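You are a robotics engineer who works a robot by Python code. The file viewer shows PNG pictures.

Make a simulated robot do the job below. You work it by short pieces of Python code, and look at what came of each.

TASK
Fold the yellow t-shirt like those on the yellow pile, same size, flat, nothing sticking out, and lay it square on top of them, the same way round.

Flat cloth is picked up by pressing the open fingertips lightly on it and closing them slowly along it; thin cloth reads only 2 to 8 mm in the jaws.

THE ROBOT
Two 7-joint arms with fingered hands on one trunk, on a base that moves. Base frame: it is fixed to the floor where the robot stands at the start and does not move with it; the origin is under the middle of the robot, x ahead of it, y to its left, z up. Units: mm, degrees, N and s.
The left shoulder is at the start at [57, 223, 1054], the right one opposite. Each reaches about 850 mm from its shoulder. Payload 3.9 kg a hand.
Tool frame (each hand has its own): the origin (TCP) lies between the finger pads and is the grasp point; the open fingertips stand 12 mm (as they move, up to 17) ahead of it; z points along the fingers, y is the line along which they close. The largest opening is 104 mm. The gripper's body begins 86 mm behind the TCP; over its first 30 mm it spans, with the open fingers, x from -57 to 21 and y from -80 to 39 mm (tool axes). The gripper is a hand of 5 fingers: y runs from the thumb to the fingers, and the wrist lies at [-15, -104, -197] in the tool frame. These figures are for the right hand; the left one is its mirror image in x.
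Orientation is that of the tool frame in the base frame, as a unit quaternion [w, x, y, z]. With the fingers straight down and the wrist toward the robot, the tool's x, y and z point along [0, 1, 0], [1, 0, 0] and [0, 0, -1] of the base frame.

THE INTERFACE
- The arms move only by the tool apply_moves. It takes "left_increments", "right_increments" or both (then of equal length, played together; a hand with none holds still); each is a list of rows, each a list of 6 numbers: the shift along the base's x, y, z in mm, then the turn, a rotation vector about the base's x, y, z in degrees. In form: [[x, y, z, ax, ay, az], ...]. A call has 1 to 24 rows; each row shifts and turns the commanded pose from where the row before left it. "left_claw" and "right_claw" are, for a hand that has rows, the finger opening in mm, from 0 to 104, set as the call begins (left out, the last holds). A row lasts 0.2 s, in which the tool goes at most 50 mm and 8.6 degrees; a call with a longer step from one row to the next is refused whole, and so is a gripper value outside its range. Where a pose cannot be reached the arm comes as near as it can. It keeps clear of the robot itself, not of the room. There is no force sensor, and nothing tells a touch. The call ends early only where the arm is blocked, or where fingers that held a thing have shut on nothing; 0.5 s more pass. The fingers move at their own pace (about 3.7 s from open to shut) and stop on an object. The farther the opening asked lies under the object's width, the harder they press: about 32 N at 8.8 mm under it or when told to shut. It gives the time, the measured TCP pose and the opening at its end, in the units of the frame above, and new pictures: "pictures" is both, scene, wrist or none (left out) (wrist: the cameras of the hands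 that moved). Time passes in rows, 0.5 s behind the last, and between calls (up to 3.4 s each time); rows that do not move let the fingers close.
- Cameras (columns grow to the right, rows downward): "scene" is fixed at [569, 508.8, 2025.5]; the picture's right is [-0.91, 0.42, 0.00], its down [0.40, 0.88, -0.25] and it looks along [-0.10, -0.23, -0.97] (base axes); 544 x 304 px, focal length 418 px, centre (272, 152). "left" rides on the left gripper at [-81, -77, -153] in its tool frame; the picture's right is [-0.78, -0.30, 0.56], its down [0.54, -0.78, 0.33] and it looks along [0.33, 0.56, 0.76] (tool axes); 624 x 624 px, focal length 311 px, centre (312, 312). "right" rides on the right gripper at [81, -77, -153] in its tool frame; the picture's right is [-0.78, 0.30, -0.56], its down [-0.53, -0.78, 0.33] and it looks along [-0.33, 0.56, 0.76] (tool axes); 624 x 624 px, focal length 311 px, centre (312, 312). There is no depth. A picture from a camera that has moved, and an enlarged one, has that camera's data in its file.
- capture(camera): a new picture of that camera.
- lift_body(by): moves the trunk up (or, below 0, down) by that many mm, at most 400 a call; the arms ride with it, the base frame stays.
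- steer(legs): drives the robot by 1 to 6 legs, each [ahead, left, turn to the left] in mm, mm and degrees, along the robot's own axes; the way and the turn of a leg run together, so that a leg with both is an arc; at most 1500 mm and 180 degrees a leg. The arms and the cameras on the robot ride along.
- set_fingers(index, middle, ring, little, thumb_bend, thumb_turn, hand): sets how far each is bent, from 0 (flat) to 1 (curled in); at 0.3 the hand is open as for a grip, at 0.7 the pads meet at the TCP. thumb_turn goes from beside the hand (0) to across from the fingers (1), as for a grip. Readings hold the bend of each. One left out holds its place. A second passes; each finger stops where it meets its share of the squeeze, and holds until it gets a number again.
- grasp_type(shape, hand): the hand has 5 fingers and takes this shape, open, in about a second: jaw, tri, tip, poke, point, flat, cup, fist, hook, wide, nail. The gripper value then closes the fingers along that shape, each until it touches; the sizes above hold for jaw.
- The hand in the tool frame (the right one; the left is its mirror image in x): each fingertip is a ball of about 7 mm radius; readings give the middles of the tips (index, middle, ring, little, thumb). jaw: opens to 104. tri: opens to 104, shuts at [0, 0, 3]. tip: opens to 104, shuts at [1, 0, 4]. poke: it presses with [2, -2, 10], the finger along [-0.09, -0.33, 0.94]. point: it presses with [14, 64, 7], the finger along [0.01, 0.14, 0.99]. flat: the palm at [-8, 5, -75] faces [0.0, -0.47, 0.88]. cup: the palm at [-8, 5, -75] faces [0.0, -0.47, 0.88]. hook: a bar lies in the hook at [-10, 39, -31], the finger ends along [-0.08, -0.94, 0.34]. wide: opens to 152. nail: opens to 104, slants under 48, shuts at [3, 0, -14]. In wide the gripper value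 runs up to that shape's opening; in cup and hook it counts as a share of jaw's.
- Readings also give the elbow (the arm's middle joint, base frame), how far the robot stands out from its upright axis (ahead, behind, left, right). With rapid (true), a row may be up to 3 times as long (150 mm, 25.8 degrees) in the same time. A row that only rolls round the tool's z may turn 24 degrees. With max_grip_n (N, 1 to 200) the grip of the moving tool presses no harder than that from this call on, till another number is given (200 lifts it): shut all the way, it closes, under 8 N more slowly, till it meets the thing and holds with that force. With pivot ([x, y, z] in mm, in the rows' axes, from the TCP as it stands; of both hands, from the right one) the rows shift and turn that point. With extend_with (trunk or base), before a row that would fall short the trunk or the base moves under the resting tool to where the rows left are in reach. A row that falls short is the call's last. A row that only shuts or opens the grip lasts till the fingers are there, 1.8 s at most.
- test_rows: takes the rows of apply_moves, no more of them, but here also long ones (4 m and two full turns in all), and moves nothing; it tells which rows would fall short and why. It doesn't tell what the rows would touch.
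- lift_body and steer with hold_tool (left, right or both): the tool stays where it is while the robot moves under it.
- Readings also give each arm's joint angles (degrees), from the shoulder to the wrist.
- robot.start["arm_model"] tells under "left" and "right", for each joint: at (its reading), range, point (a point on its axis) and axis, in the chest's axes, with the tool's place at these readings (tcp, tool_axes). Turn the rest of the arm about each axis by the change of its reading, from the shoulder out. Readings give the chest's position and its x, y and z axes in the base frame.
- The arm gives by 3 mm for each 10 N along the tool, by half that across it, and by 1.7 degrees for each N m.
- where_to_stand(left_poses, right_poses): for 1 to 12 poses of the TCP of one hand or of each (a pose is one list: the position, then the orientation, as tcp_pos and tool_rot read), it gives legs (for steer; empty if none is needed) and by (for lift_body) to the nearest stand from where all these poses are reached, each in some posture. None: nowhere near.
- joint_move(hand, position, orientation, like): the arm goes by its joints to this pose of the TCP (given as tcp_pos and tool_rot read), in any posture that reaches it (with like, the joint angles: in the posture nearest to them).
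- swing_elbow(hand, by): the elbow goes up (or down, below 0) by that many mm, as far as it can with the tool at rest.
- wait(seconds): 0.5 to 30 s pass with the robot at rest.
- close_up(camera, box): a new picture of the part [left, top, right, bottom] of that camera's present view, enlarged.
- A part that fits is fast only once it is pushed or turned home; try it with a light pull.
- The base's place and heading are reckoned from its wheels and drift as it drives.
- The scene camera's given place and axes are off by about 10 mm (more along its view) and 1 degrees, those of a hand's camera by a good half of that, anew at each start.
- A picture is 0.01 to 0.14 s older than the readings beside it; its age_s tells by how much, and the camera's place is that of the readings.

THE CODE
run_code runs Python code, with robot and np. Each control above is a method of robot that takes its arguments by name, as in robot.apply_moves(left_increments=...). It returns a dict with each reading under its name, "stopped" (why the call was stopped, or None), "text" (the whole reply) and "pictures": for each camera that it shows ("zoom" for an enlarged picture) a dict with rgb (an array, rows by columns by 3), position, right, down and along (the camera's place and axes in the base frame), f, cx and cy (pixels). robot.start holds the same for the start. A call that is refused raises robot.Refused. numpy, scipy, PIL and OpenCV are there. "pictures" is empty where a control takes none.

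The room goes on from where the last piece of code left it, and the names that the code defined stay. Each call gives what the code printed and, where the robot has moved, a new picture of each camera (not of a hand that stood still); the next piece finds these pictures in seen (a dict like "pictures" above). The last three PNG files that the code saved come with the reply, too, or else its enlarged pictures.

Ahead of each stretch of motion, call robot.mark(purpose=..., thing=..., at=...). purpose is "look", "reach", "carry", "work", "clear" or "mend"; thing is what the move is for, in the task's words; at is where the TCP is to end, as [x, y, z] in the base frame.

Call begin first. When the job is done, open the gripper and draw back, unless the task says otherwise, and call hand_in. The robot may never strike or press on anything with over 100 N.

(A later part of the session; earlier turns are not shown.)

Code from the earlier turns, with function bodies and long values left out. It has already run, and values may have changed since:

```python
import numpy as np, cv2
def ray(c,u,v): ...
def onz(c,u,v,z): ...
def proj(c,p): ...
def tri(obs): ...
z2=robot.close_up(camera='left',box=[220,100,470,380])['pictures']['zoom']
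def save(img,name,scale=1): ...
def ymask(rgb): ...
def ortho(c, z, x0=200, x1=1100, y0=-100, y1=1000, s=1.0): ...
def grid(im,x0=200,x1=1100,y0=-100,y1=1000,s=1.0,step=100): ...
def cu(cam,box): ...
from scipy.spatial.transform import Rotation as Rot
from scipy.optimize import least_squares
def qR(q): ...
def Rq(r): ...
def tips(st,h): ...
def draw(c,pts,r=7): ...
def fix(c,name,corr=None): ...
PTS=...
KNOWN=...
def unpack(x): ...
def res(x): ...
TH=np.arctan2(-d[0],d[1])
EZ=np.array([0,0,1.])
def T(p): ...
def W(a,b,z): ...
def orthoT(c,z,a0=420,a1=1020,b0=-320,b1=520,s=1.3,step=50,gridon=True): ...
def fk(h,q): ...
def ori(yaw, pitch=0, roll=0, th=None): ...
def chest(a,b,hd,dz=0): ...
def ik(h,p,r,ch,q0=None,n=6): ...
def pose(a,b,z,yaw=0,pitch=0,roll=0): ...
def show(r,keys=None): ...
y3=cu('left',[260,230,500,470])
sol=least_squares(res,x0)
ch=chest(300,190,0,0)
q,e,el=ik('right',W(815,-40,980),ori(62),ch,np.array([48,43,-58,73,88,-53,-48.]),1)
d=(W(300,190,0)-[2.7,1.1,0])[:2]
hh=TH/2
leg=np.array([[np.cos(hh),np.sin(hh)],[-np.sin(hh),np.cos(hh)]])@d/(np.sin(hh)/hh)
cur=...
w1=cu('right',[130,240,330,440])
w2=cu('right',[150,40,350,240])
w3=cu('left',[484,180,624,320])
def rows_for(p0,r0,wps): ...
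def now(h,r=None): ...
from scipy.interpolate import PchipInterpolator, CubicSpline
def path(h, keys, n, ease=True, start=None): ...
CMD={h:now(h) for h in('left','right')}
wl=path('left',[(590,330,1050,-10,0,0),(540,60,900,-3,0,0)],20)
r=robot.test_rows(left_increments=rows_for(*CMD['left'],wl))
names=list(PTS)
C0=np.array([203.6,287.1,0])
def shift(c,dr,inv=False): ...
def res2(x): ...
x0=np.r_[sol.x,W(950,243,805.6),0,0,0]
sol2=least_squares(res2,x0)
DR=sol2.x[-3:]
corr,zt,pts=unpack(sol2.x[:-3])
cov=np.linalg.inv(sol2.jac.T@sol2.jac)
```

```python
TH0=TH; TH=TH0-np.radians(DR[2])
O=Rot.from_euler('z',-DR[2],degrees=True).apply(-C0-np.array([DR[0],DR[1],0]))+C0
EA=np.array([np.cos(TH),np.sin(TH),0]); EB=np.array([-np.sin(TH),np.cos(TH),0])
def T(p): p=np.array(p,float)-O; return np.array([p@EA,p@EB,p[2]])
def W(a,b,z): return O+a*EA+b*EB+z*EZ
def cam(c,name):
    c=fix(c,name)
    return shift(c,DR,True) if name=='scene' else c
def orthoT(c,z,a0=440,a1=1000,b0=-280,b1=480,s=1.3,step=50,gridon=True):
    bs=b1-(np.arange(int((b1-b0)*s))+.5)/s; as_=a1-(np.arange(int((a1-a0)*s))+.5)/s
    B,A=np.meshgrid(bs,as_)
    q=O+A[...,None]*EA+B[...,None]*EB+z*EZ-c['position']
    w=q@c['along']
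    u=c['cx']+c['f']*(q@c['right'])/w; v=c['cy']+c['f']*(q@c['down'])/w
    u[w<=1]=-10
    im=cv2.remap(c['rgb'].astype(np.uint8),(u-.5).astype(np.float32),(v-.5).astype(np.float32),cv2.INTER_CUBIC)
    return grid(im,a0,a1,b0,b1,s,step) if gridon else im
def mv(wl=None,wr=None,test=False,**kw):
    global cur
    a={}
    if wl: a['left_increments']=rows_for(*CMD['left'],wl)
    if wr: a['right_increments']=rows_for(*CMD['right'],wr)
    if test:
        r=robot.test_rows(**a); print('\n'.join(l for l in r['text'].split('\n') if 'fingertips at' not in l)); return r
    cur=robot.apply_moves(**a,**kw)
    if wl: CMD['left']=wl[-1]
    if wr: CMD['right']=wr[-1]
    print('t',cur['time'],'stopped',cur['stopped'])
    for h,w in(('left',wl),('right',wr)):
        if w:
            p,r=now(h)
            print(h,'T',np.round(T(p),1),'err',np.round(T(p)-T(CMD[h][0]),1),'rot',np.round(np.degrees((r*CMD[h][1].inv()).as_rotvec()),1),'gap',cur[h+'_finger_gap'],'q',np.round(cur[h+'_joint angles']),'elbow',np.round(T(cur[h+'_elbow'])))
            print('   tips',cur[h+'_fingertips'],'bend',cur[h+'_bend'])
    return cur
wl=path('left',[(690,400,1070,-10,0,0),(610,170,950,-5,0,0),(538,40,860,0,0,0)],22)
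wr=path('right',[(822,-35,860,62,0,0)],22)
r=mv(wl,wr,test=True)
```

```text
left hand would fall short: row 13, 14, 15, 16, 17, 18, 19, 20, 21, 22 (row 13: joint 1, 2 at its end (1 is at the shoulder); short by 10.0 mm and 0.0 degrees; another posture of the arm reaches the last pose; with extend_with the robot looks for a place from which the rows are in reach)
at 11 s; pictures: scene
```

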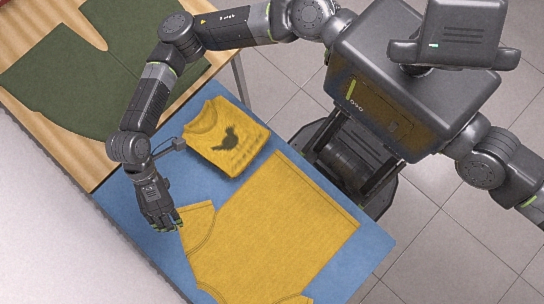

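```python
def chnow(): return np.array(cur['chest position']),np.array(cur['chest axes']).T
q,e,el=ik('left',W(535,48,910),ori(0),chnow(),np.array([25,-5,-80,105,-10,-98,75.]),1); print(np.round(q),e,el)
q2,e,el=ik('left',W(535,37,812),ori(0),chnow(),q,1); print(np.round(q2),e,el)
q0=np.array(cur['left_joint angles']); cp,cR=chnow()
for u in np.linspace(0,1,9):
    t,M,P,A=fk('left',q0+(q-q0)*u); print(np.round(T(cR@t+cp)),np.round(T(cR@P[3]+cp)))
```

```text
[   2.  -19.  -68.  111.  -42. -107.   47.] 0.0013962963416886752 [324.20889017 285.64458059 931.33185421]
[  2. -13. -69.  99. -38. -95.  61.] 0.0006299116452619989 [325.43008089 321.51704622 919.0120421 ]
[ 674.  660. 1229.] [ 319.  737. 1267.]
[ 692.  665. 1091.] [ 351.  733. 1188.]
[689. 629. 962.] [ 373.  707. 1110.]
[670. 562. 857.] [ 385.  663. 1038.]
[642. 469. 785.] [386. 602. 979.]
[612. 360. 753.] [378. 528. 936.]
[583. 244. 763.] [363. 448. 913.]
[557. 135. 817.] [344. 365. 911.]
[535.  48. 910.] [324. 286. 931.]
at 11 s; pictures: none, as the robot has not moved
```

```python
for keys in ([(700,560,1000,-10,0,0),(640,250,920,-5,0,0),(538,42,870,0,0,0)],
             [(660,560,980,0,10,0),(600,250,900,0,5,0),(538,42,870,0,0,0)],
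             [(780,480,1050,0,0,0),(680,200,930,0,0,0),(538,42,870,0,0,0)],
             [(760,500,1050,0,20,0),(660,220,930,0,15,0),(538,42,870,0,0,0)],
             [(640,600,960,10,10,0),(600,300,890,5,5,0),(538,42,870,0,0,0)],
             [(760,400,1130,-30,0,0),(660,170,980,-20,0,0),(538,42,870,0,0,0)]):
    print(keys); r=mv(path('left',keys,24),None,test=True)
```

```text
[(700, 560, 1000, -10, 0, 0), (640, 250, 920, -5, 0, 0), (538, 42, 870, 0, 0, 0)]
every row is in reach
[(660, 560, 980, 0, 10, 0), (600, 250, 900, 0, 5, 0), (538, 42, 870, 0, 0, 0)]
left hand would fall short: row 13, 14, 15, 16 (row 13: joint 4 at its end (1 is at the shoulder); short by 35.0 mm and 0.0 degrees; another posture of the arm reaches the last pose; with extend_with the robot looks for a place from which the rows are in reach)
[(780, 480, 1050, 0, 0, 0), (680, 200, 930, 0, 0, 0), (538, 42, 870, 0, 0, 0)]
left hand would fall short: row 14, 15, 16, 17, 18, 19, 20, 21, 22, 23, 24 (row 14: joint 1, 2 at its end (1 is at the shoulder); short by 21.0 mm and 0.0 degrees; another posture of the arm reaches the last pose; with extend_with the robot looks for a place from which the rows are in reach)
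[(760, 500, 1050, 0, 20, 0), (660, 220, 930, 0, 15, 0), (538, 42, 870, 0, 0, 0)]
left hand would fall short: row 14, 15, 16, 17, 18, 19, 20, 21, 22, 23, 24 (row 14: joint 1, 2 at its end (1 is at the shoulder); short by 38.0 mm and 1.0 degrees; another posture of the arm reaches the last pose; with extend_with the robot looks for a place from which the rows are in reach)
[(640, 600, 960, 10, 10, 0), (600, 300, 890, 5, 5, 0), (538, 42, 870, 0, 0, 0)]
left hand would fall short: row 13, 14, 15 (row 13: joint 4 at its end (1 is at the shoulder); short by 44.0 mm and 1.0 degrees; another posture of the arm reaches the last pose; with extend_with the robot looks for a place from which the rows are in reach)
[(760, 400, 1130, -30, 0, 0), (660, 170, 980, -20, 0, 0), (538, 42, 870, 0, 0, 0)]
left hand would fall short: row 15, 16, 17, 18, 19, 20, 21, 22, 23, 24 (row 15: joint 1, 2 at its end (1 is at the shoulder); short by 26.0 mm and 1.0 degrees; another posture of the arm reaches the last pose; with extend_with the robot looks for a place from which the rows are in reach)
at 11 s; pictures: scene
```

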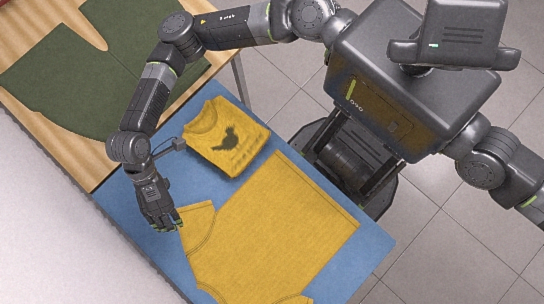

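```python
wl=path('left',[(700,560,1000,-10,0,0),(640,250,920,-5,0,0),(535,40,850,0,0,0)],24)
wr=path('right',[(826,-40,850,62,0,0)],24)
print(max(np.linalg.norm(r[:3]) for r in rows_for(*CMD['left'],wl)))
r=mv(wl,wr,test=True)
if 'short' not in r['text']:
    robot.mark(purpose='reach',thing='yellow t-shirt, right hem corner and sleeve',at=list(W(535,40,850)))
    mv(wl,wr,left_claw=34,right_claw=34)
```

```text
47.988531595535825
every row is in reach
t 17.8 stopped None
left T [534.3  39.1 851.4] err [-0.7 -0.9  1.4] rot [0.  0.3 0. ] gap 33.5 q [  31.   -9.  -89.  104.   -7. -113.   86.] elbow [476. 341. 960.]
   tips [[-5.8, 24.4, 3.2], [11.3, 23.0, 3.9], [26.9, 25.8, 0.4], [42.7, 26.6, -12.0], [-0.2, -25.0, 2.8]] bend [0.57, 0.57, 0.57, 0.57, 0.58, 1.0]
right T [825.6 -40.5 849.5] err [-0.4 -0.5 -0.5] rot [-0.   0.   0.1] gap 33.1 q [ 49.  42. -54.  75.  86. -59. -46.] elbow [ 507. -244. 1075.]
   tips [[5.9, 23.8, 4.0], [-11.0, 23.4, 4.0], [-26.6, 24.8, 0.1], [-43.2, 26.8, -12.3], [-0.4, -24.1, 3.1]] bend [0.57, 0.57, 0.57, 0.57, 0.57, 1.0]
at 18 s; pictures: scene, right, left
```

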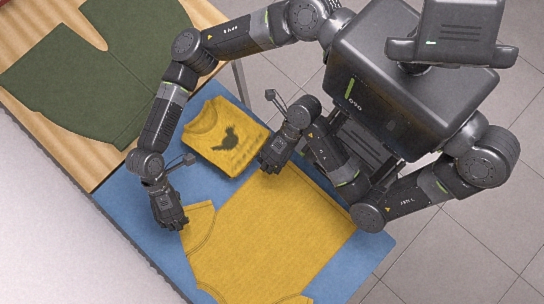

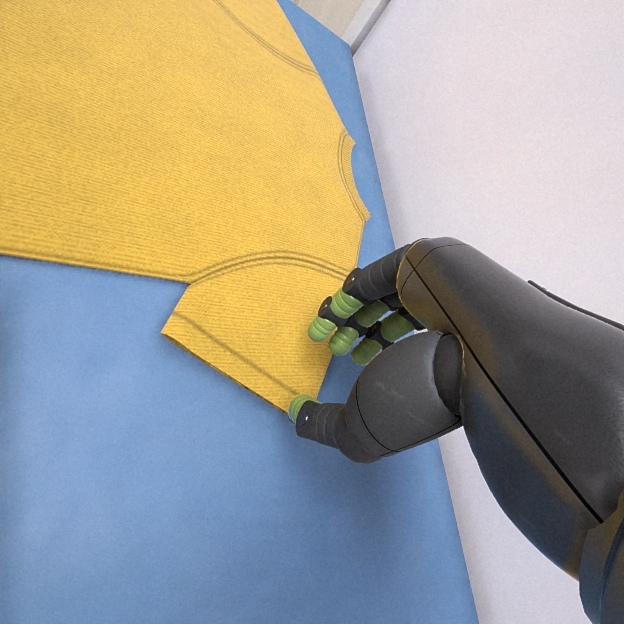

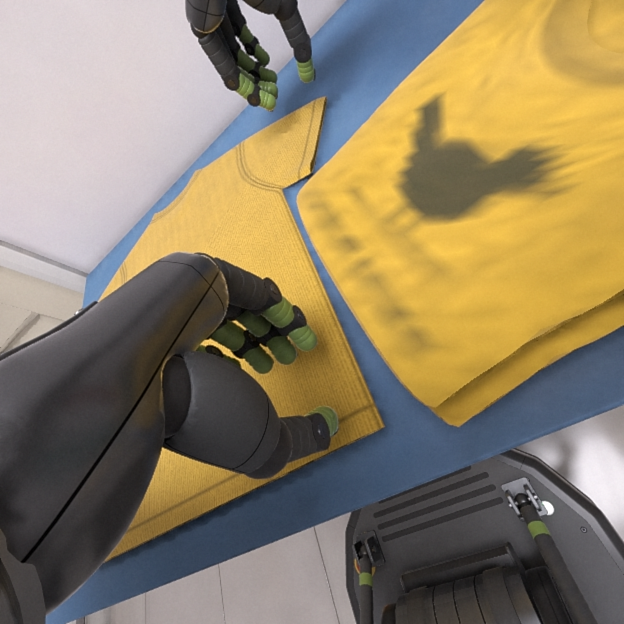

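```python
def overlay(c,z,a0,a1,b0,b1,s,marks=(),step=20):
    im=orthoT(c,z,a0,a1,b0,b1,s,step)
    for p in marks:
        t=T(p); cv2.circle(im,(int((b1-t[1])*s),int((a1-t[0])*s)),int(7*s),(255,0,0),1)
    return im
def plan_tips(h,k): return W(*k[:3])+ori(*k[3:]).apply(np.array(cur[h+'_fingertips']))
gL=(535,36,813,0,0,0); gR=(836,-35,813,62,0,0)
save(np.hstack([overlay(cam(seen['left'],'left'),805,460,640,-40,140,3.4,plan_tips('left',gL)),overlay(cam(seen['right'],'right'),805,730,910,-100,80,3.4,plan_tips('right',gR))]),'a.png')
```

```text
at 18 s; pictures: a.png
```

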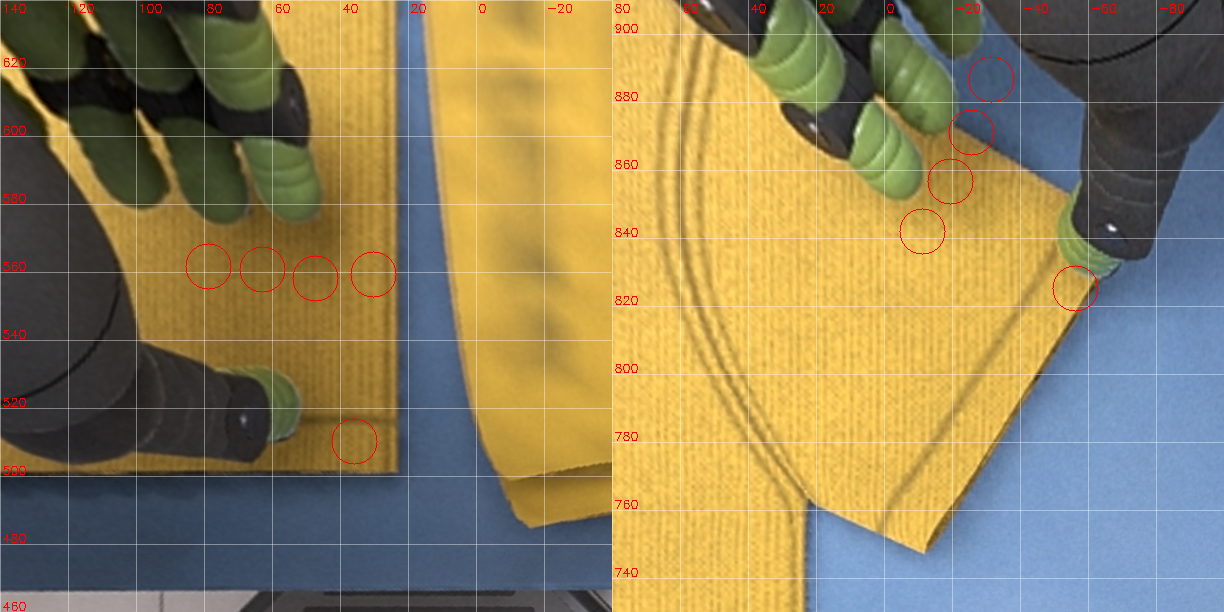

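```python
gL=(536,36,814,0,1,0); gR=(842,-35,814,62,1,0)
robot.mark(purpose='reach',thing='yellow t-shirt, right hem corner and sleeve',at=list(W(*gL[:3])))
mv(path('left',[(536,36,826,0,1,0),gL],7),path('right',[(842,-35,826,62,1,0),gR],7));
```

```text
t 19.5 stopped None
left T [535.2  34.8 815.5] err [-0.8 -1.2  1.5] rot [ 0.1 -0.1  0. ] gap 33.5 q [  29.   -8.  -91.   99.  -10. -107.   88.] elbow [466. 346. 953.]
   tips [[-5.8, 24.4, 3.2], [11.3, 23.0, 3.9], [26.9, 25.8, 0.4], [42.7, 26.6, -12.0], [-0.2, -25.0, 2.8]] bend [0.57, 0.57, 0.57, 0.57, 0.58, 1.0]
right T [841.4 -35.1 814.4] err [-0.6 -0.1  0.4] rot [ 0.  -0.1  0.1] gap 33.1 q [ 48.  37. -54.  66.  87. -56. -53.] elbow [ 517. -221. 1060.]
   tips [[5.9, 23.8, 4.0], [-11.0, 23.4, 4.0], [-26.6, 24.8, 0.1], [-43.2, 26.8, -12.3], [-0.4, -24.1, 3.1]] bend [0.57, 0.57, 0.57, 0.57, 0.57, 1.0]
at 20 s; pictures: scene, right, left
```

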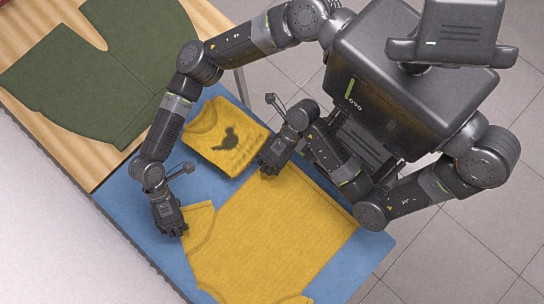

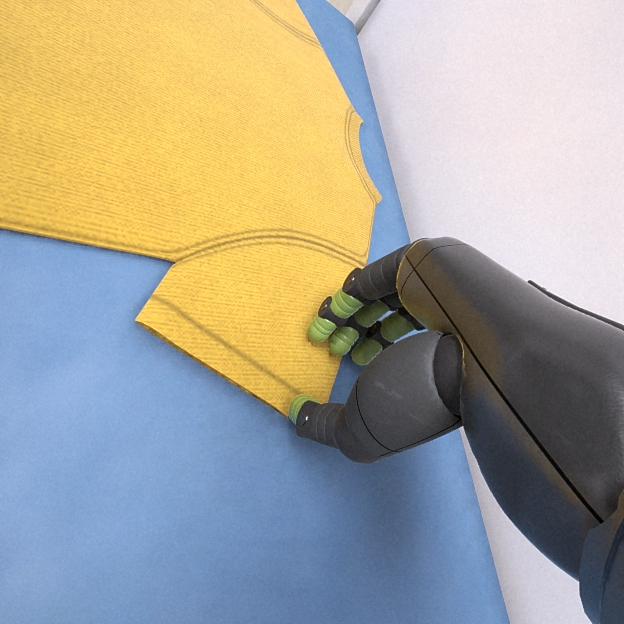

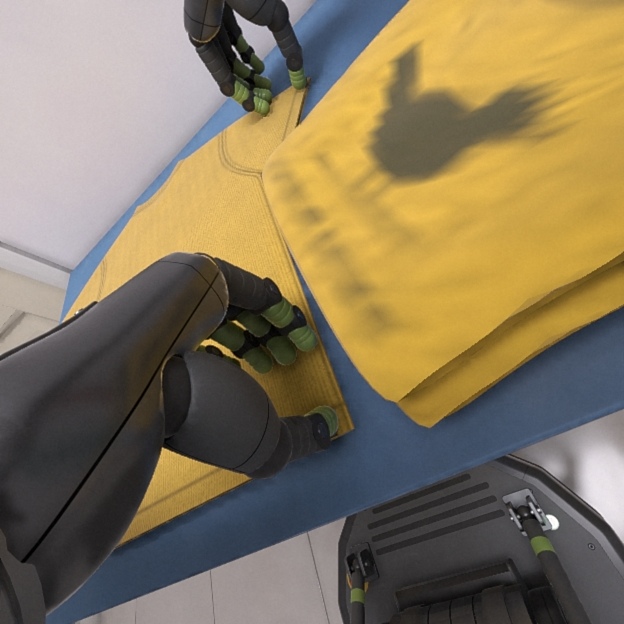

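```python
a1_=cu('right',[255,300,385,430]); a2_=cu('left',[240,310,380,450]); a3_=cu('left',[220,40,324,144])
```

```text
at 20 s; pictures: 055_zoom.png, 056_zoom.png, 057_zoom.png
```

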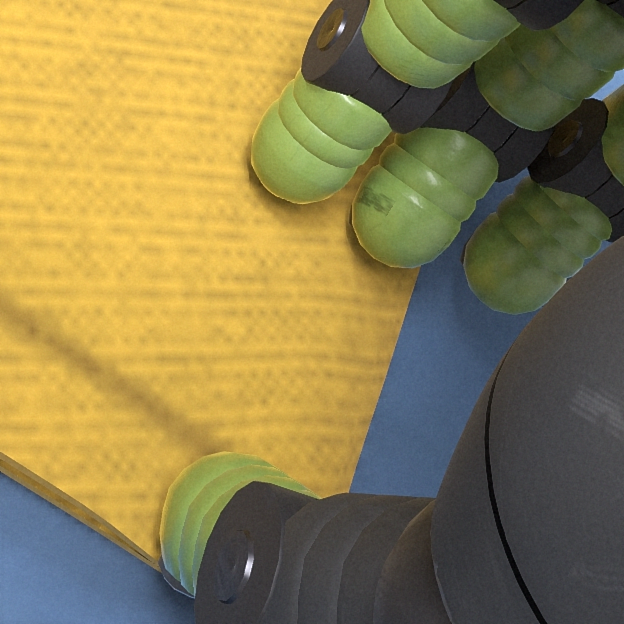

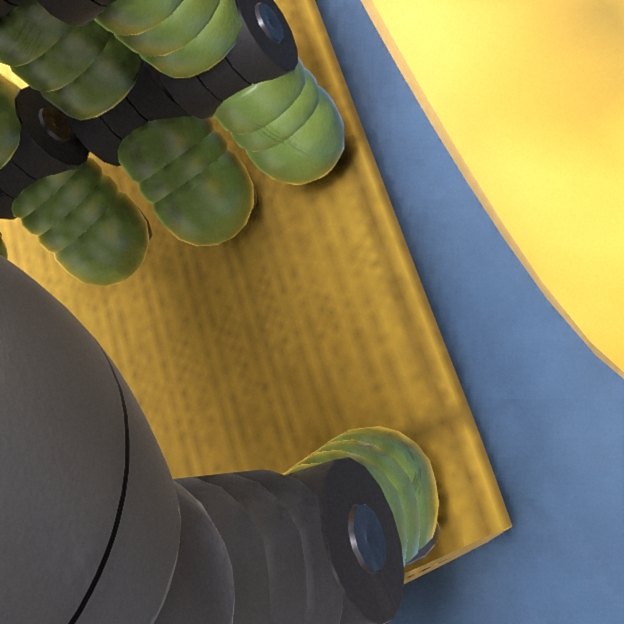

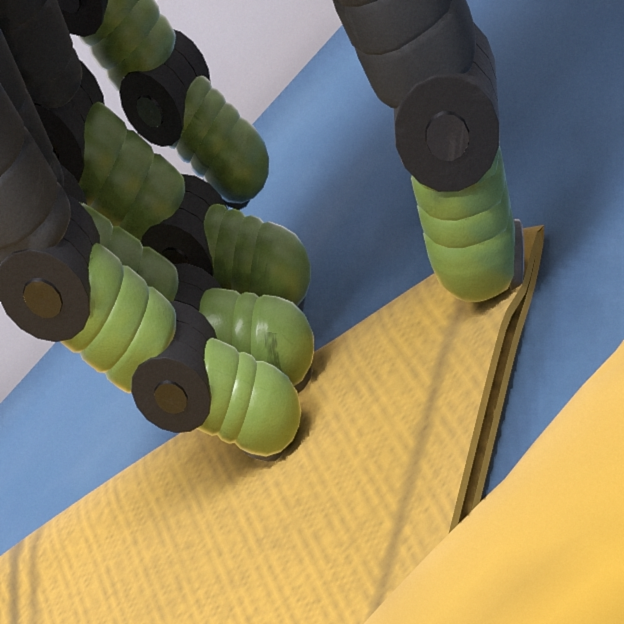

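```python
gL=(536,36,811.3,0,1,0); gR=(842,-35,812.8,62,1,0)
robot.mark(purpose='reach',thing='yellow t-shirt, right hem corner and sleeve',at=list(W(*gL[:3])))
mv(path('left',[gL],1),path('right',[gR],1))
def closing(h,d,n=7,nz=2,dz=0):
    p,r=CMD[h]; y=r.apply([0,1,0]); y[2]=0; y/=np.linalg.norm(y)
    return [(p+(y*d+EZ*dz)*min(1,(i+1)/(n-1)),r) for i in range(n+nz)]
mv(closing('left',12),closing('right',14),left_claw=0,right_claw=0);
a1_=cu('right',[255,300,385,430]); a2_=cu('left',[240,310,380,450]); a3_=cu('left',[210,40,314,144])
```

```text
t 20.4 stopped None
left T [534.8  34.5 814. ] err [-1.2 -1.5  2.7] rot [ 0.1 -0.1  0. ] gap 33.5 q [  29.   -8.  -91.   99.  -10. -107.   88.] elbow [466. 346. 953.]
   tips [[-5.8, 24.4, 3.2], [11.3, 23.0, 3.9], [26.9, 25.8, 0.4], [42.7, 26.6, -12.0], [-0.2, -25.0, 2.8]] bend [0.57, 0.57, 0.57, 0.57, 0.58, 1.0]
right T [841.4 -35.  814.2] err [-0.6  0.   1.4] rot [ 0.  -0.2  0.1] gap 32.0 q [ 48.  37. -54.  66.  87. -56. -53.] elbow [ 517. -221. 1060.]
   tips [[5.9, 23.8, 4.0], [-11.0, 23.4, 4.0], [-26.6, 24.8, 0.1], [-43.2, 26.8, -12.3], [0.4, -24.1, 2.8]] bend [0.57, 0.57, 0.57, 0.57, 0.58, 1.0]
t 22.6 stopped None
left T [547.3  35.1 814. ] err [-0.7 -0.9  2.7] rot [ 0.2 -0.1  0. ] gap 0.0 q [  30.   -8.  -90.   98.   -9. -106.   88.] elbow [470. 348. 955.]
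   tips [[-5.6, 5.9, 5.1], [12.7, 1.0, 3.4], [28.2, 0.0, 0.9], [43.6, 1.6, -13.4], [0.1, -5.9, 4.8]] bend [0.68, 0.71, 0.72, 0.72, 0.7, 1.0]
right T [848.1 -22.8 814.3] err [-0.4 -0.2  1.5] rot [ 0.1 -0.2  0.1] gap 0.0 q [ 49.  35. -54.  64.  86. -56. -53.] elbow [ 524. -212. 1059.]
   tips [[6.5, 2.4, 3.4], [-5.4, 5.6, 4.7], [-27.0, -0.3, 1.0], [-43.1, 1.0, -12.0], [-0.2, -8.6, 2.7]] bend [0.7, 0.7, 0.72, 0.72, 0.7, 1.0]
at 23 s; pictures: scene, right, left, 060_zoom.png, 061_zoom.png, 062_zoom.png
```

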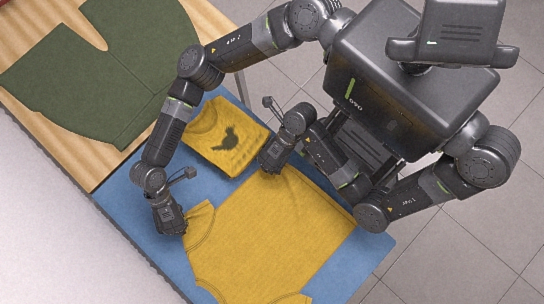

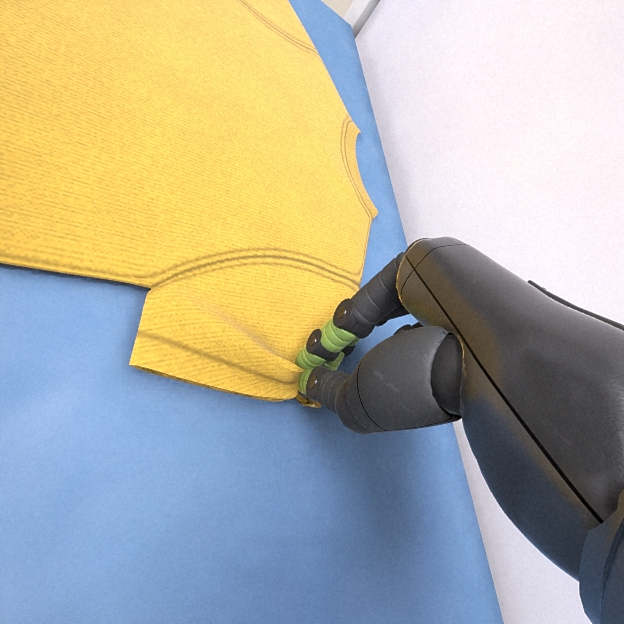

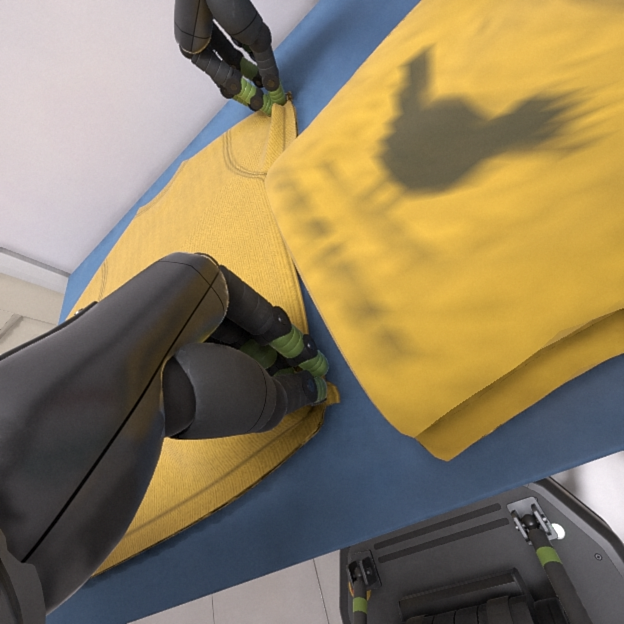

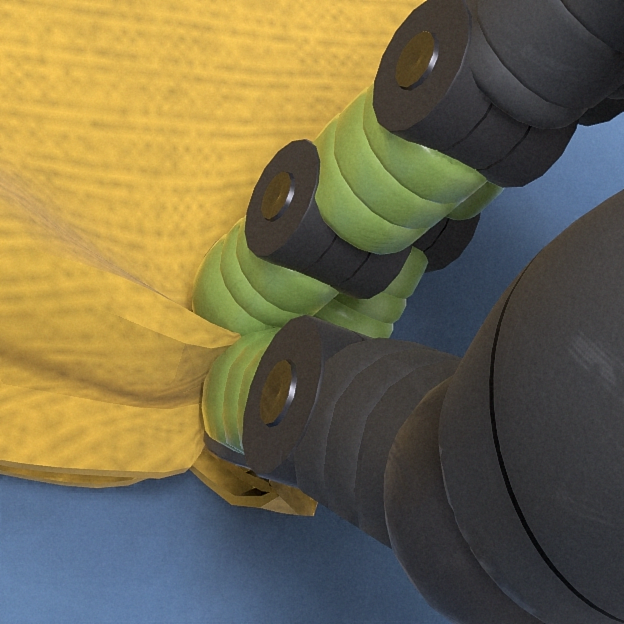

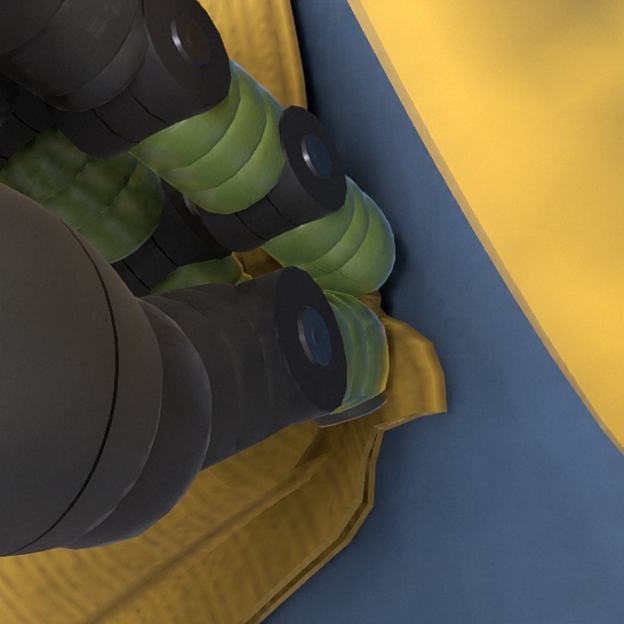

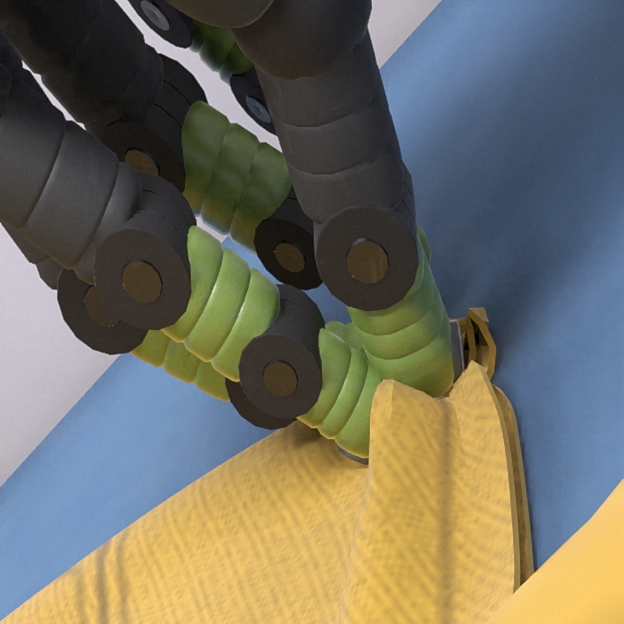

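```python
kl=[(546,44,838,0,1,5),(544,68,857,0,1,12)]
kr=[(848,-8,862,66,1,0),(848,40,905,73,1,0)]
wl=path('left',kl,8); wr=path('right',kr,8)
r=mv(wl,wr,test=True)
robot.mark(purpose='work',thing='yellow t-shirt, fold right side in',at=list(W(850,212,835)))
mv(wl,wr);
```

```text
every row is in reach
t 25.3 stopped None
left T [543.8  67.4 858.2] err [-0.2 -0.6  1.2] rot [ 0.1 -0.2  0.3] gap 0.0 q [  30.    3.  -87.  117.   -9. -104.   91.] elbow [472. 408. 948.]
   tips [[-7.6, 5.7, 5.2], [12.0, 0.5, 3.9], [28.2, 0.0, 0.9], [43.6, 1.6, -13.4], [0.1, -5.9, 4.8]] bend [0.68, 0.71, 0.72, 0.72, 0.7, 1.0]
right T [847.2  39.3 905.3] err [-0.8 -0.7  0.3] rot [ 0.1 -0.  -0.1] gap 0.0 q [ 58.  33. -56.  71.  87. -67. -49.] elbow [ 555. -199. 1091.]
   tips [[6.5, 2.4, 3.4], [-5.4, 5.6, 4.7], [-27.0, -0.3, 1.0], [-43.1, 1.0, -12.0], [1.3, -8.0, 2.7]] bend [0.7, 0.7, 0.72, 0.72, 0.7, 1.0]
at 25 s; pictures: scene, right, left
```

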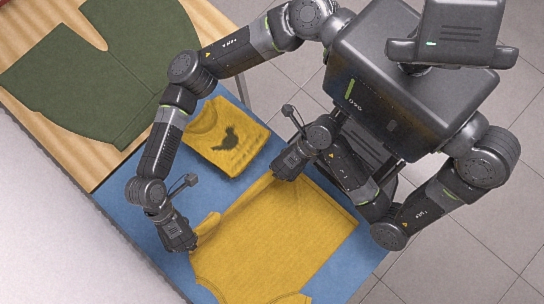

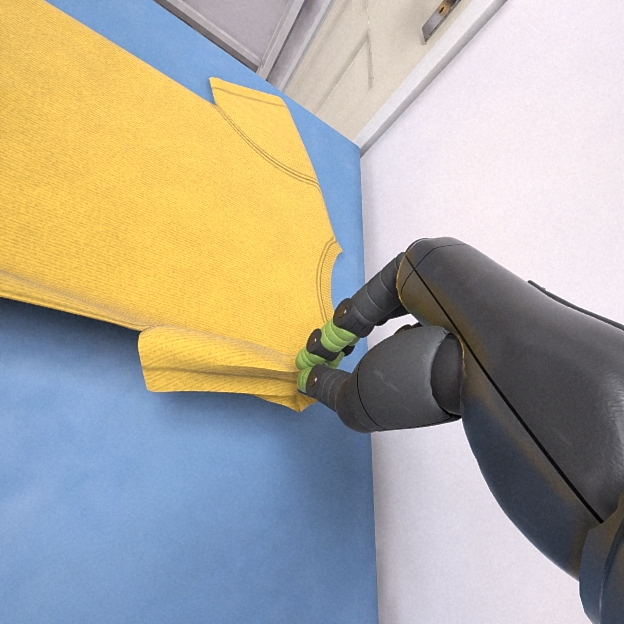

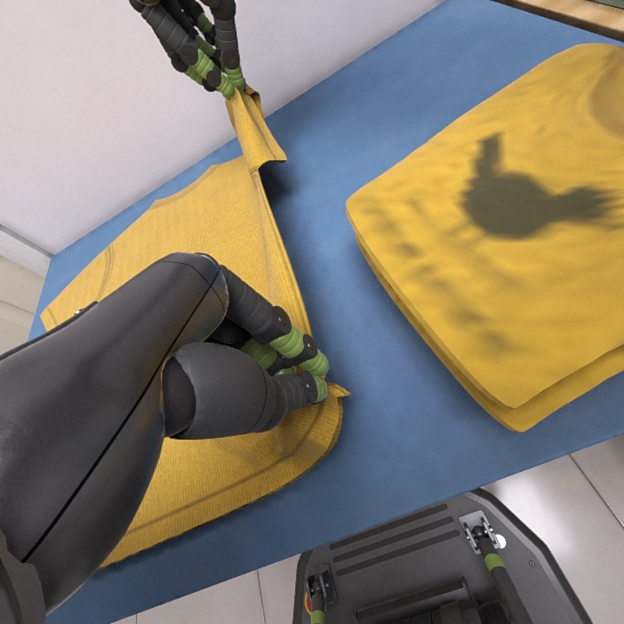

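```python
kl=[(541,100,864,0,1,22),(538,130,857,0,1,32),(536,150,843,0,1,40)]
kr=[(848,100,918,82,1,0),(849,160,895,90,0,0),(850,198,850,96,-2,0)]
wl=path('left',kl,14); wr=path('right',kr,14)
r=mv(wl,wr,test=True)
if 'short' not in r['text']: mv(wl,wr)
def views(z=808,box=(470,990,0,400),s=1.3,cams=('scene','left','right'),name='a.png'):
    ims=[]
    for n in cams:
        c=robot.capture(camera=n)['pictures'][n] if False else PIC[n]
        ims.append(orthoT(cam(c,n),z,*box,s,20 if s>=2 else 50))
    save(np.hstack(ims),name)
PIC={n:cur['pictures'].get(n) for n in ('scene','left','right')}
```

```text
every row is in reach
t 29.7 stopped None
left T [535.8 149.8 844.4] err [-0.2 -0.2  1.4] rot [-0.1 -0.1 -0.1] gap 0.0 q [ 20.  36. -85. 130. -20. -61. 111.] elbow [408. 590. 977.]
   tips [[-7.6, 5.7, 5.2], [13.0, 0.4, 3.3], [28.2, 0.0, 0.9], [43.6, 1.6, -13.4], [0.1, -5.9, 4.8]] bend [0.67, 0.71, 0.72, 0.72, 0.7, 1.0]
right T [849.7 197.9 849.7] err [-0.3 -0.1 -0.3] rot [ 0.1  0.  -0.3] gap 0.0 q [ 64.   4. -62.  39.  88. -71. -73.] elbow [ 608.  -38. 1095.]
   tips [[6.8, 0.9, 4.0], [-5.4, 5.6, 4.7], [-27.0, -0.3, 1.0], [-43.1, 1.0, -12.0], [1.3, -8.0, 2.7]] bend [0.71, 0.7, 0.72, 0.72, 0.7, 1.0]
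at 30 s; pictures: scene, right, left
```

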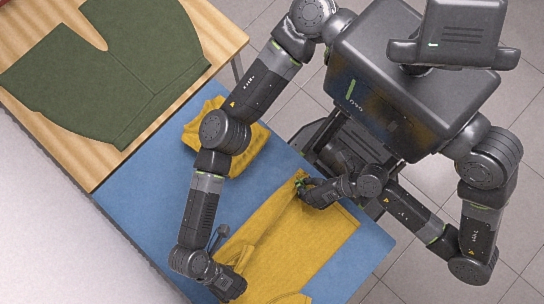

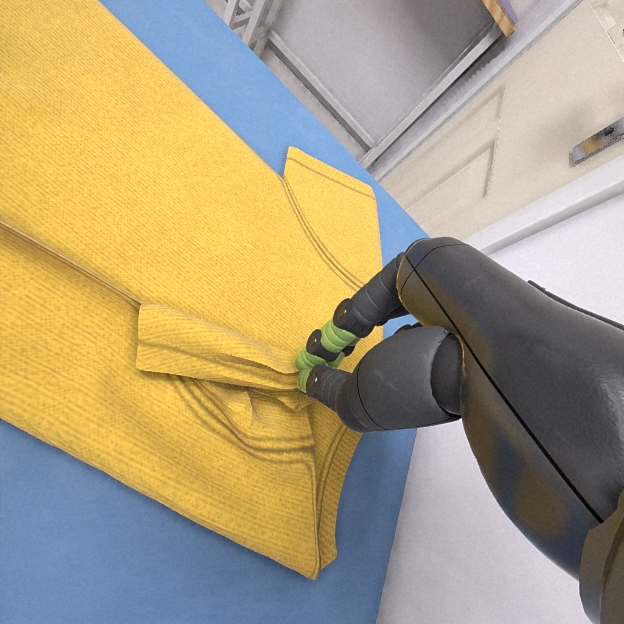

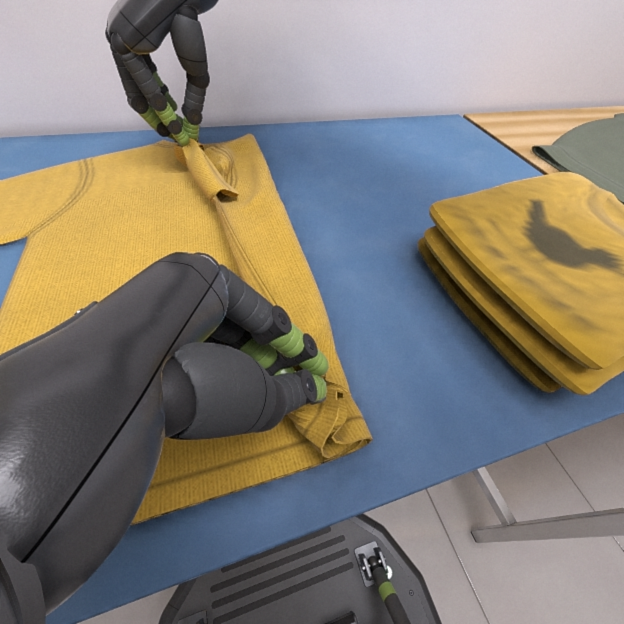

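```python
PIC=dict(seen)
def views(z=808,box=(470,990,40,400),s=1.4,cams=('scene','left','right'),name='a.png'):
    save(np.hstack([orthoT(cam(PIC[n],n),z,*box,s,20 if s>=2 else 50) for n in cams]),name)
views()
save(cu('left',[260,340,400,480])['rgb'],'b.png'); save(cu('left',[160,110,290,240])['rgb'],'c.png')
```

```text
at 30 s; pictures: a.png, b.png, c.png
```

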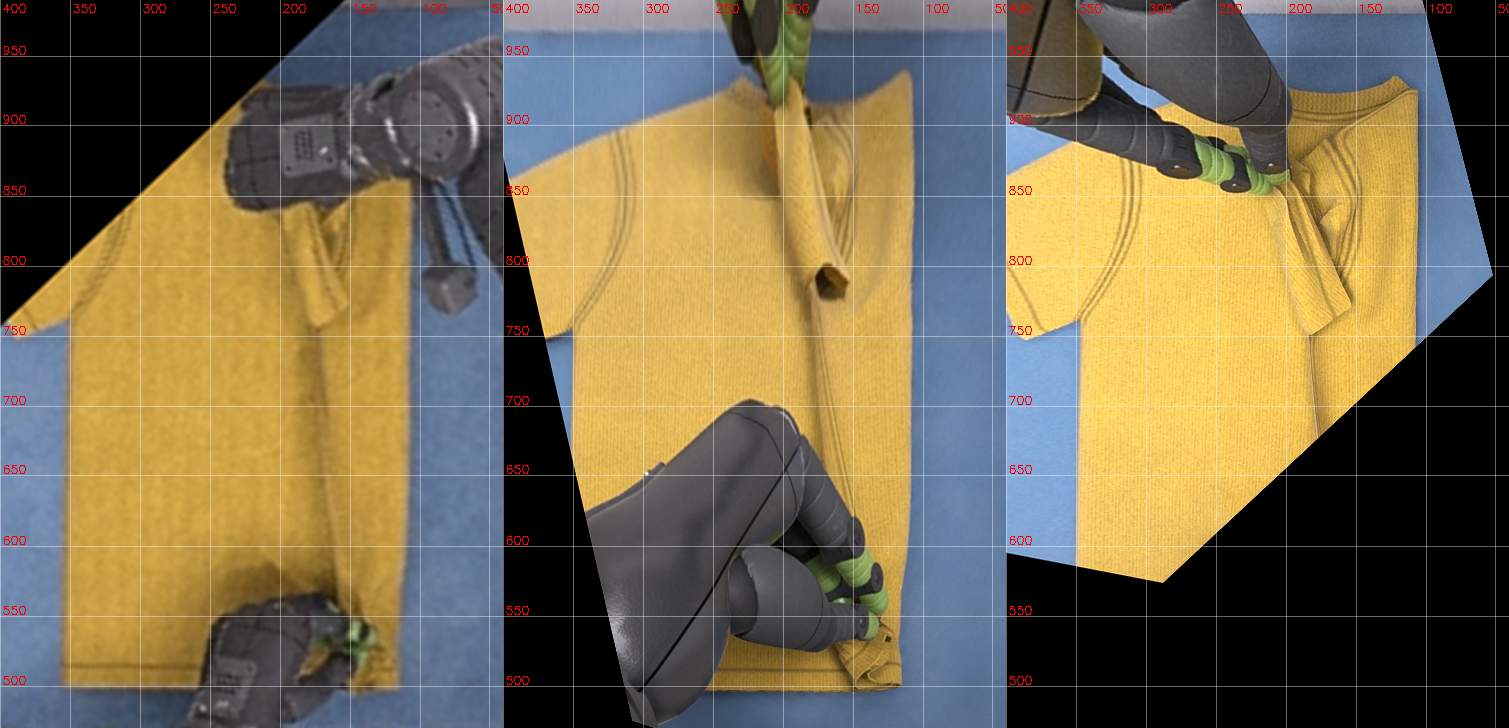

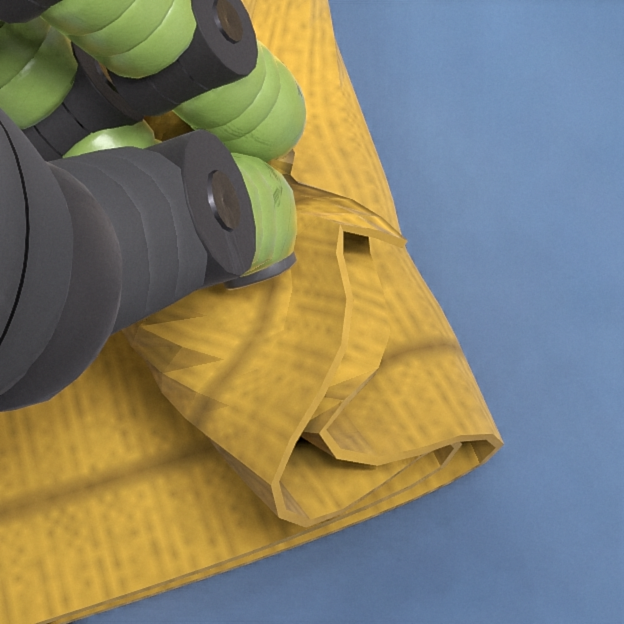

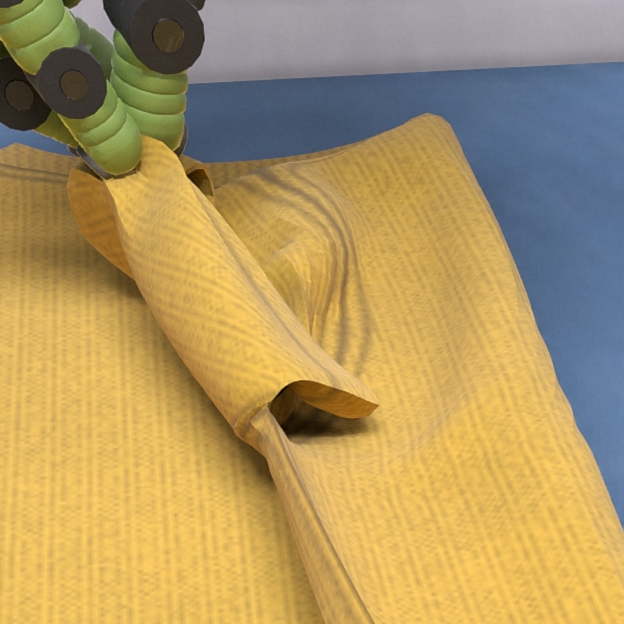

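```python
kl=[(537,130,856,0,1,34),(538,104,857,0,1,28)]
kr=[(848,160,884,92,-2,0),(846,108,892,88,-2,0)]
wl=path('left',kl,8); wr=path('right',kr,8)
robot.mark(purpose='mend',thing='yellow t-shirt, right fold line',at=list(W(846,108,892)))
mv(wl,wr,pictures='both'); PIC=dict(cur['pictures']); views()
```

```text
t 32.1 stopped None
left T [537.2 102.8 858.3] err [-0.8 -1.2  1.3] rot [-0.  -0.2  0.2] gap 0.0 q [ 25.  20. -86. 128. -13. -85. 100.] elbow [444. 502. 948.]
   tips [[-7.6, 5.7, 5.2], [13.0, 0.4, 3.3], [28.2, 0.0, 0.9], [43.6, 1.6, -13.4], [0.1, -5.9, 4.8]] bend [0.67, 0.71, 0.72, 0.72, 0.7, 1.0]
right T [845.7 107.5 891.7] err [-0.3 -0.5 -0.3] rot [ 0.2  0.  -0.1] gap 0.0 q [ 62.  21. -61.  60.  88. -73. -60.] elbow [ 590. -136. 1096.]
   tips [[7.0, 2.3, 4.5], [-5.7, 5.3, 4.3], [-27.0, -0.3, 1.0], [-43.1, 1.0, -12.0], [1.3, -8.0, 2.7]] bend [0.71, 0.7, 0.72, 0.72, 0.7, 1.0]
at 33 s; pictures: scene, right, left, a.png
```

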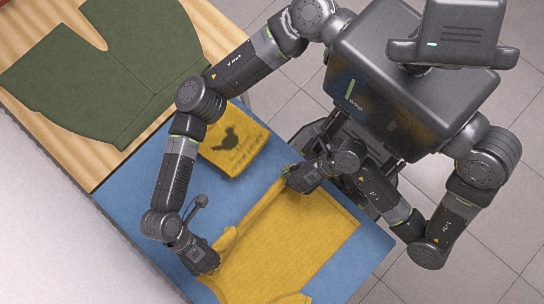

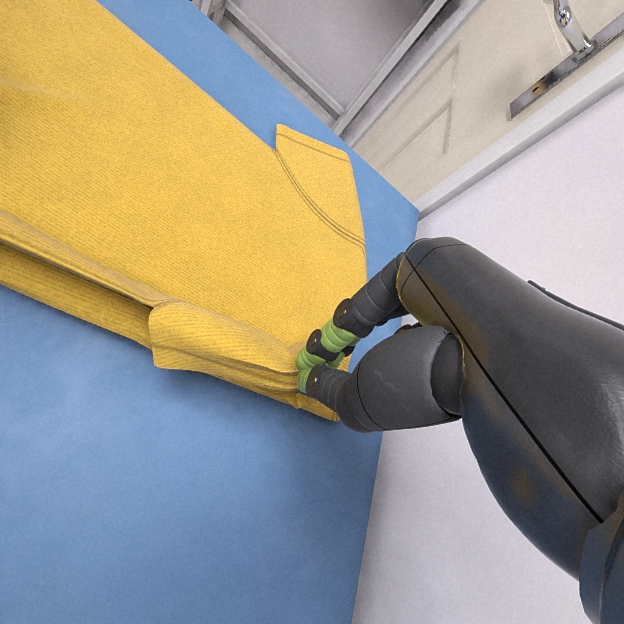

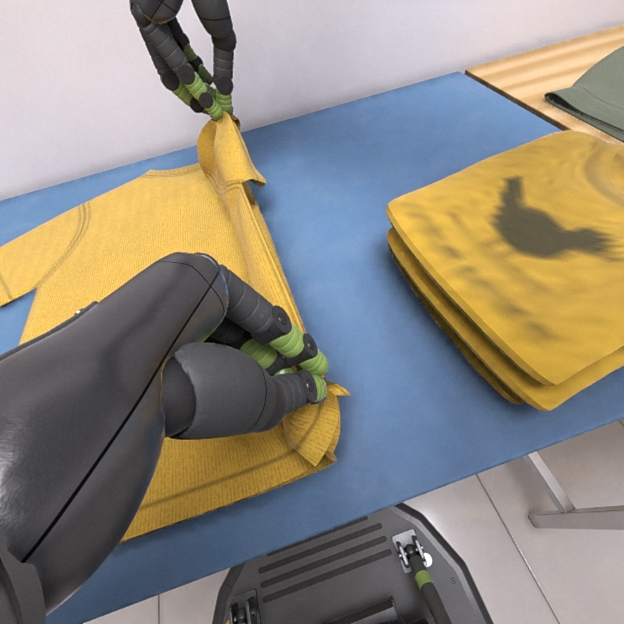

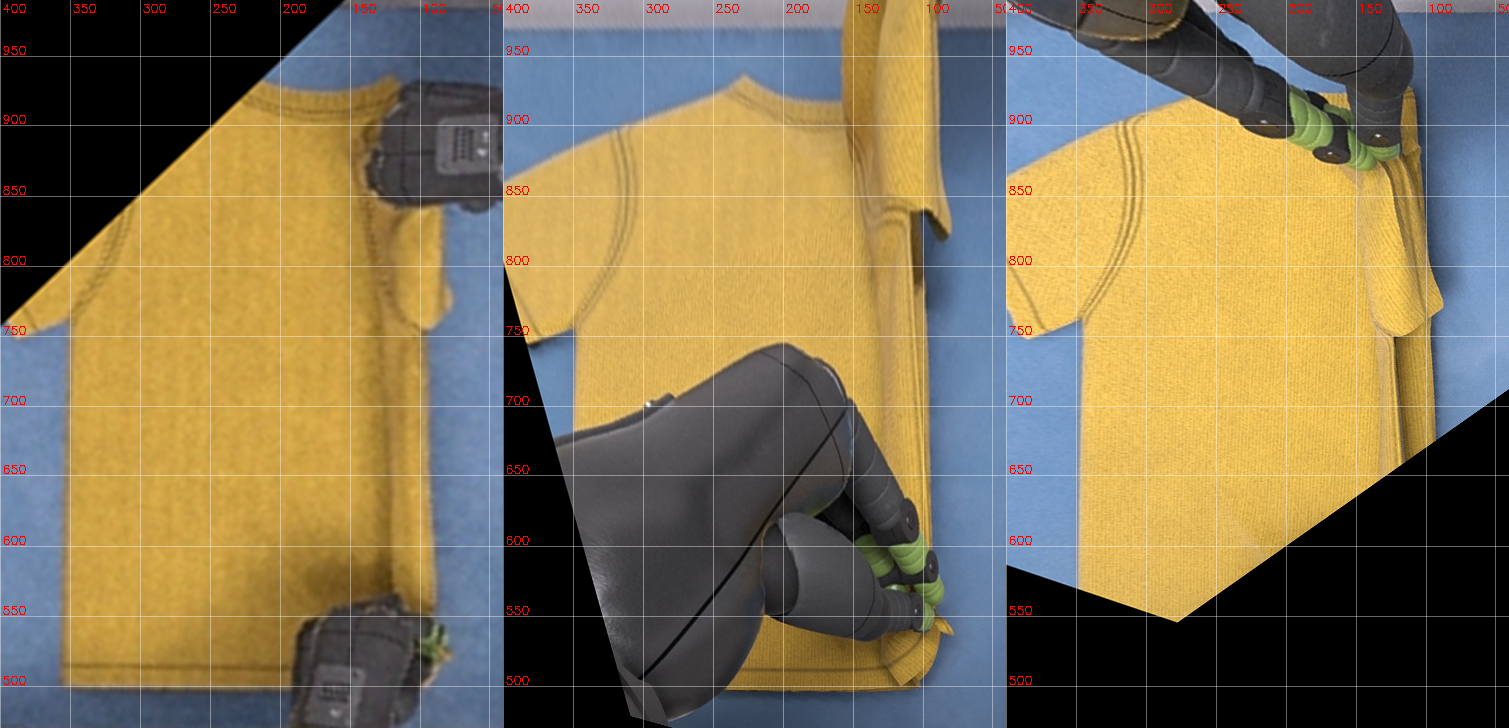

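```python
print(CMD['left'][0],T(CMD['left'][0]),T(CMD['right'][0]))
b1_=cu('left',[170,90,310,260]); b2_=cu('left',[250,350,390,490]); b3_=cu('right',[100,250,380,450])
```

```text
[456.73982767 299.72066148 857.        ] [538. 104. 857.] [846. 108. 892.]
at 37 s; pictures: 074_zoom.png, 075_zoom.png, 076_zoom.png
```

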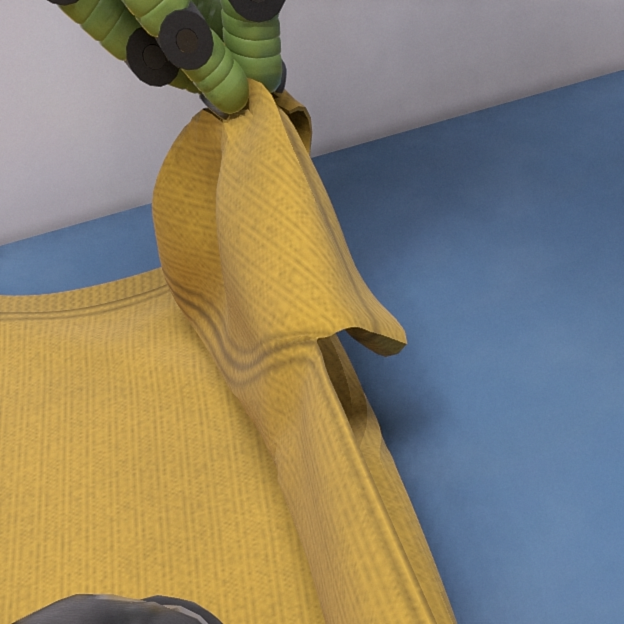

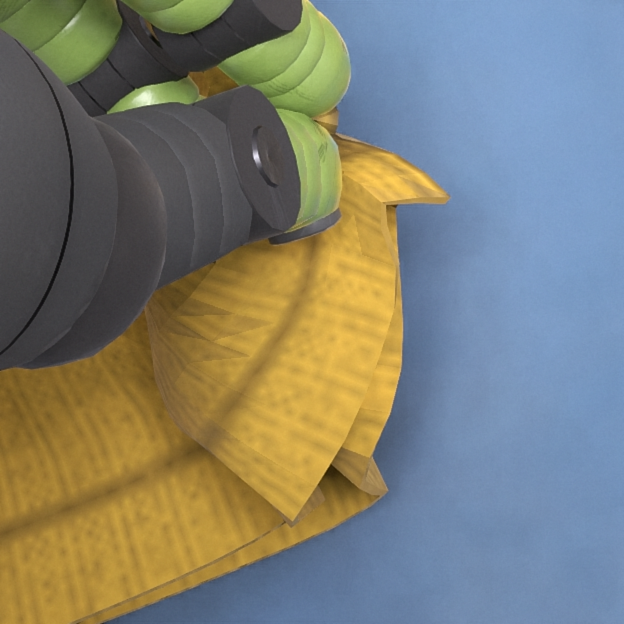

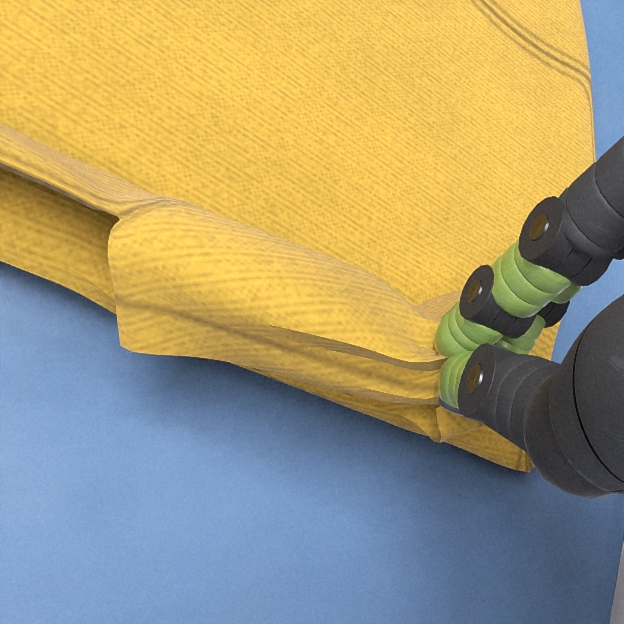

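```python
kl=[(538,94,859,0,1,26),(538,94,854,0,1,28)]
kr=[(848,70,903,84,-2,0),(848,62,884,84,-2,0)]
wl=path('left',kl,7); wr=path('right',kr,7)
robot.mark(purpose='mend',thing='yellow t-shirt, right fold line',at=list(W(848,62,884)))
mv(wl,wr,pictures='both'); PIC=dict(cur['pictures']); views()
save(cu('left',[170,90,330,260])['rgb'],'b.png')
```

```text
t 39.1 stopped None
left T [537.4  93.2 854.8] err [-0.6 -0.8  0.8] rot [ 0.1  0.3 -0.1] gap 0.0 q [ 26.  18. -86. 126. -13. -85. 100.] elbow [447. 492. 947.]
   tips [[-7.6, 5.7, 5.2], [13.0, 0.4, 3.3], [28.2, 0.0, 0.9], [43.6, 1.6, -13.4], [0.1, -5.9, 4.8]] bend [0.67, 0.71, 0.72, 0.72, 0.7, 1.0]
right T [847.6  62.3 883.9] err [-0.4  0.3 -0.1] rot [ 0.2 -0.  -0.2] gap 0.0 q [ 60.  26. -58.  62.  88. -72. -60.] elbow [ 576. -164. 1091.]
   tips [[7.0, 2.3, 4.5], [-5.7, 5.3, 4.3], [-27.0, -0.3, 1.0], [-43.1, 1.0, -12.0], [1.3, -8.0, 2.7]] bend [0.71, 0.7, 0.72, 0.72, 0.7, 1.0]
at 40 s; pictures: scene, right, left, a.png, b.png
```

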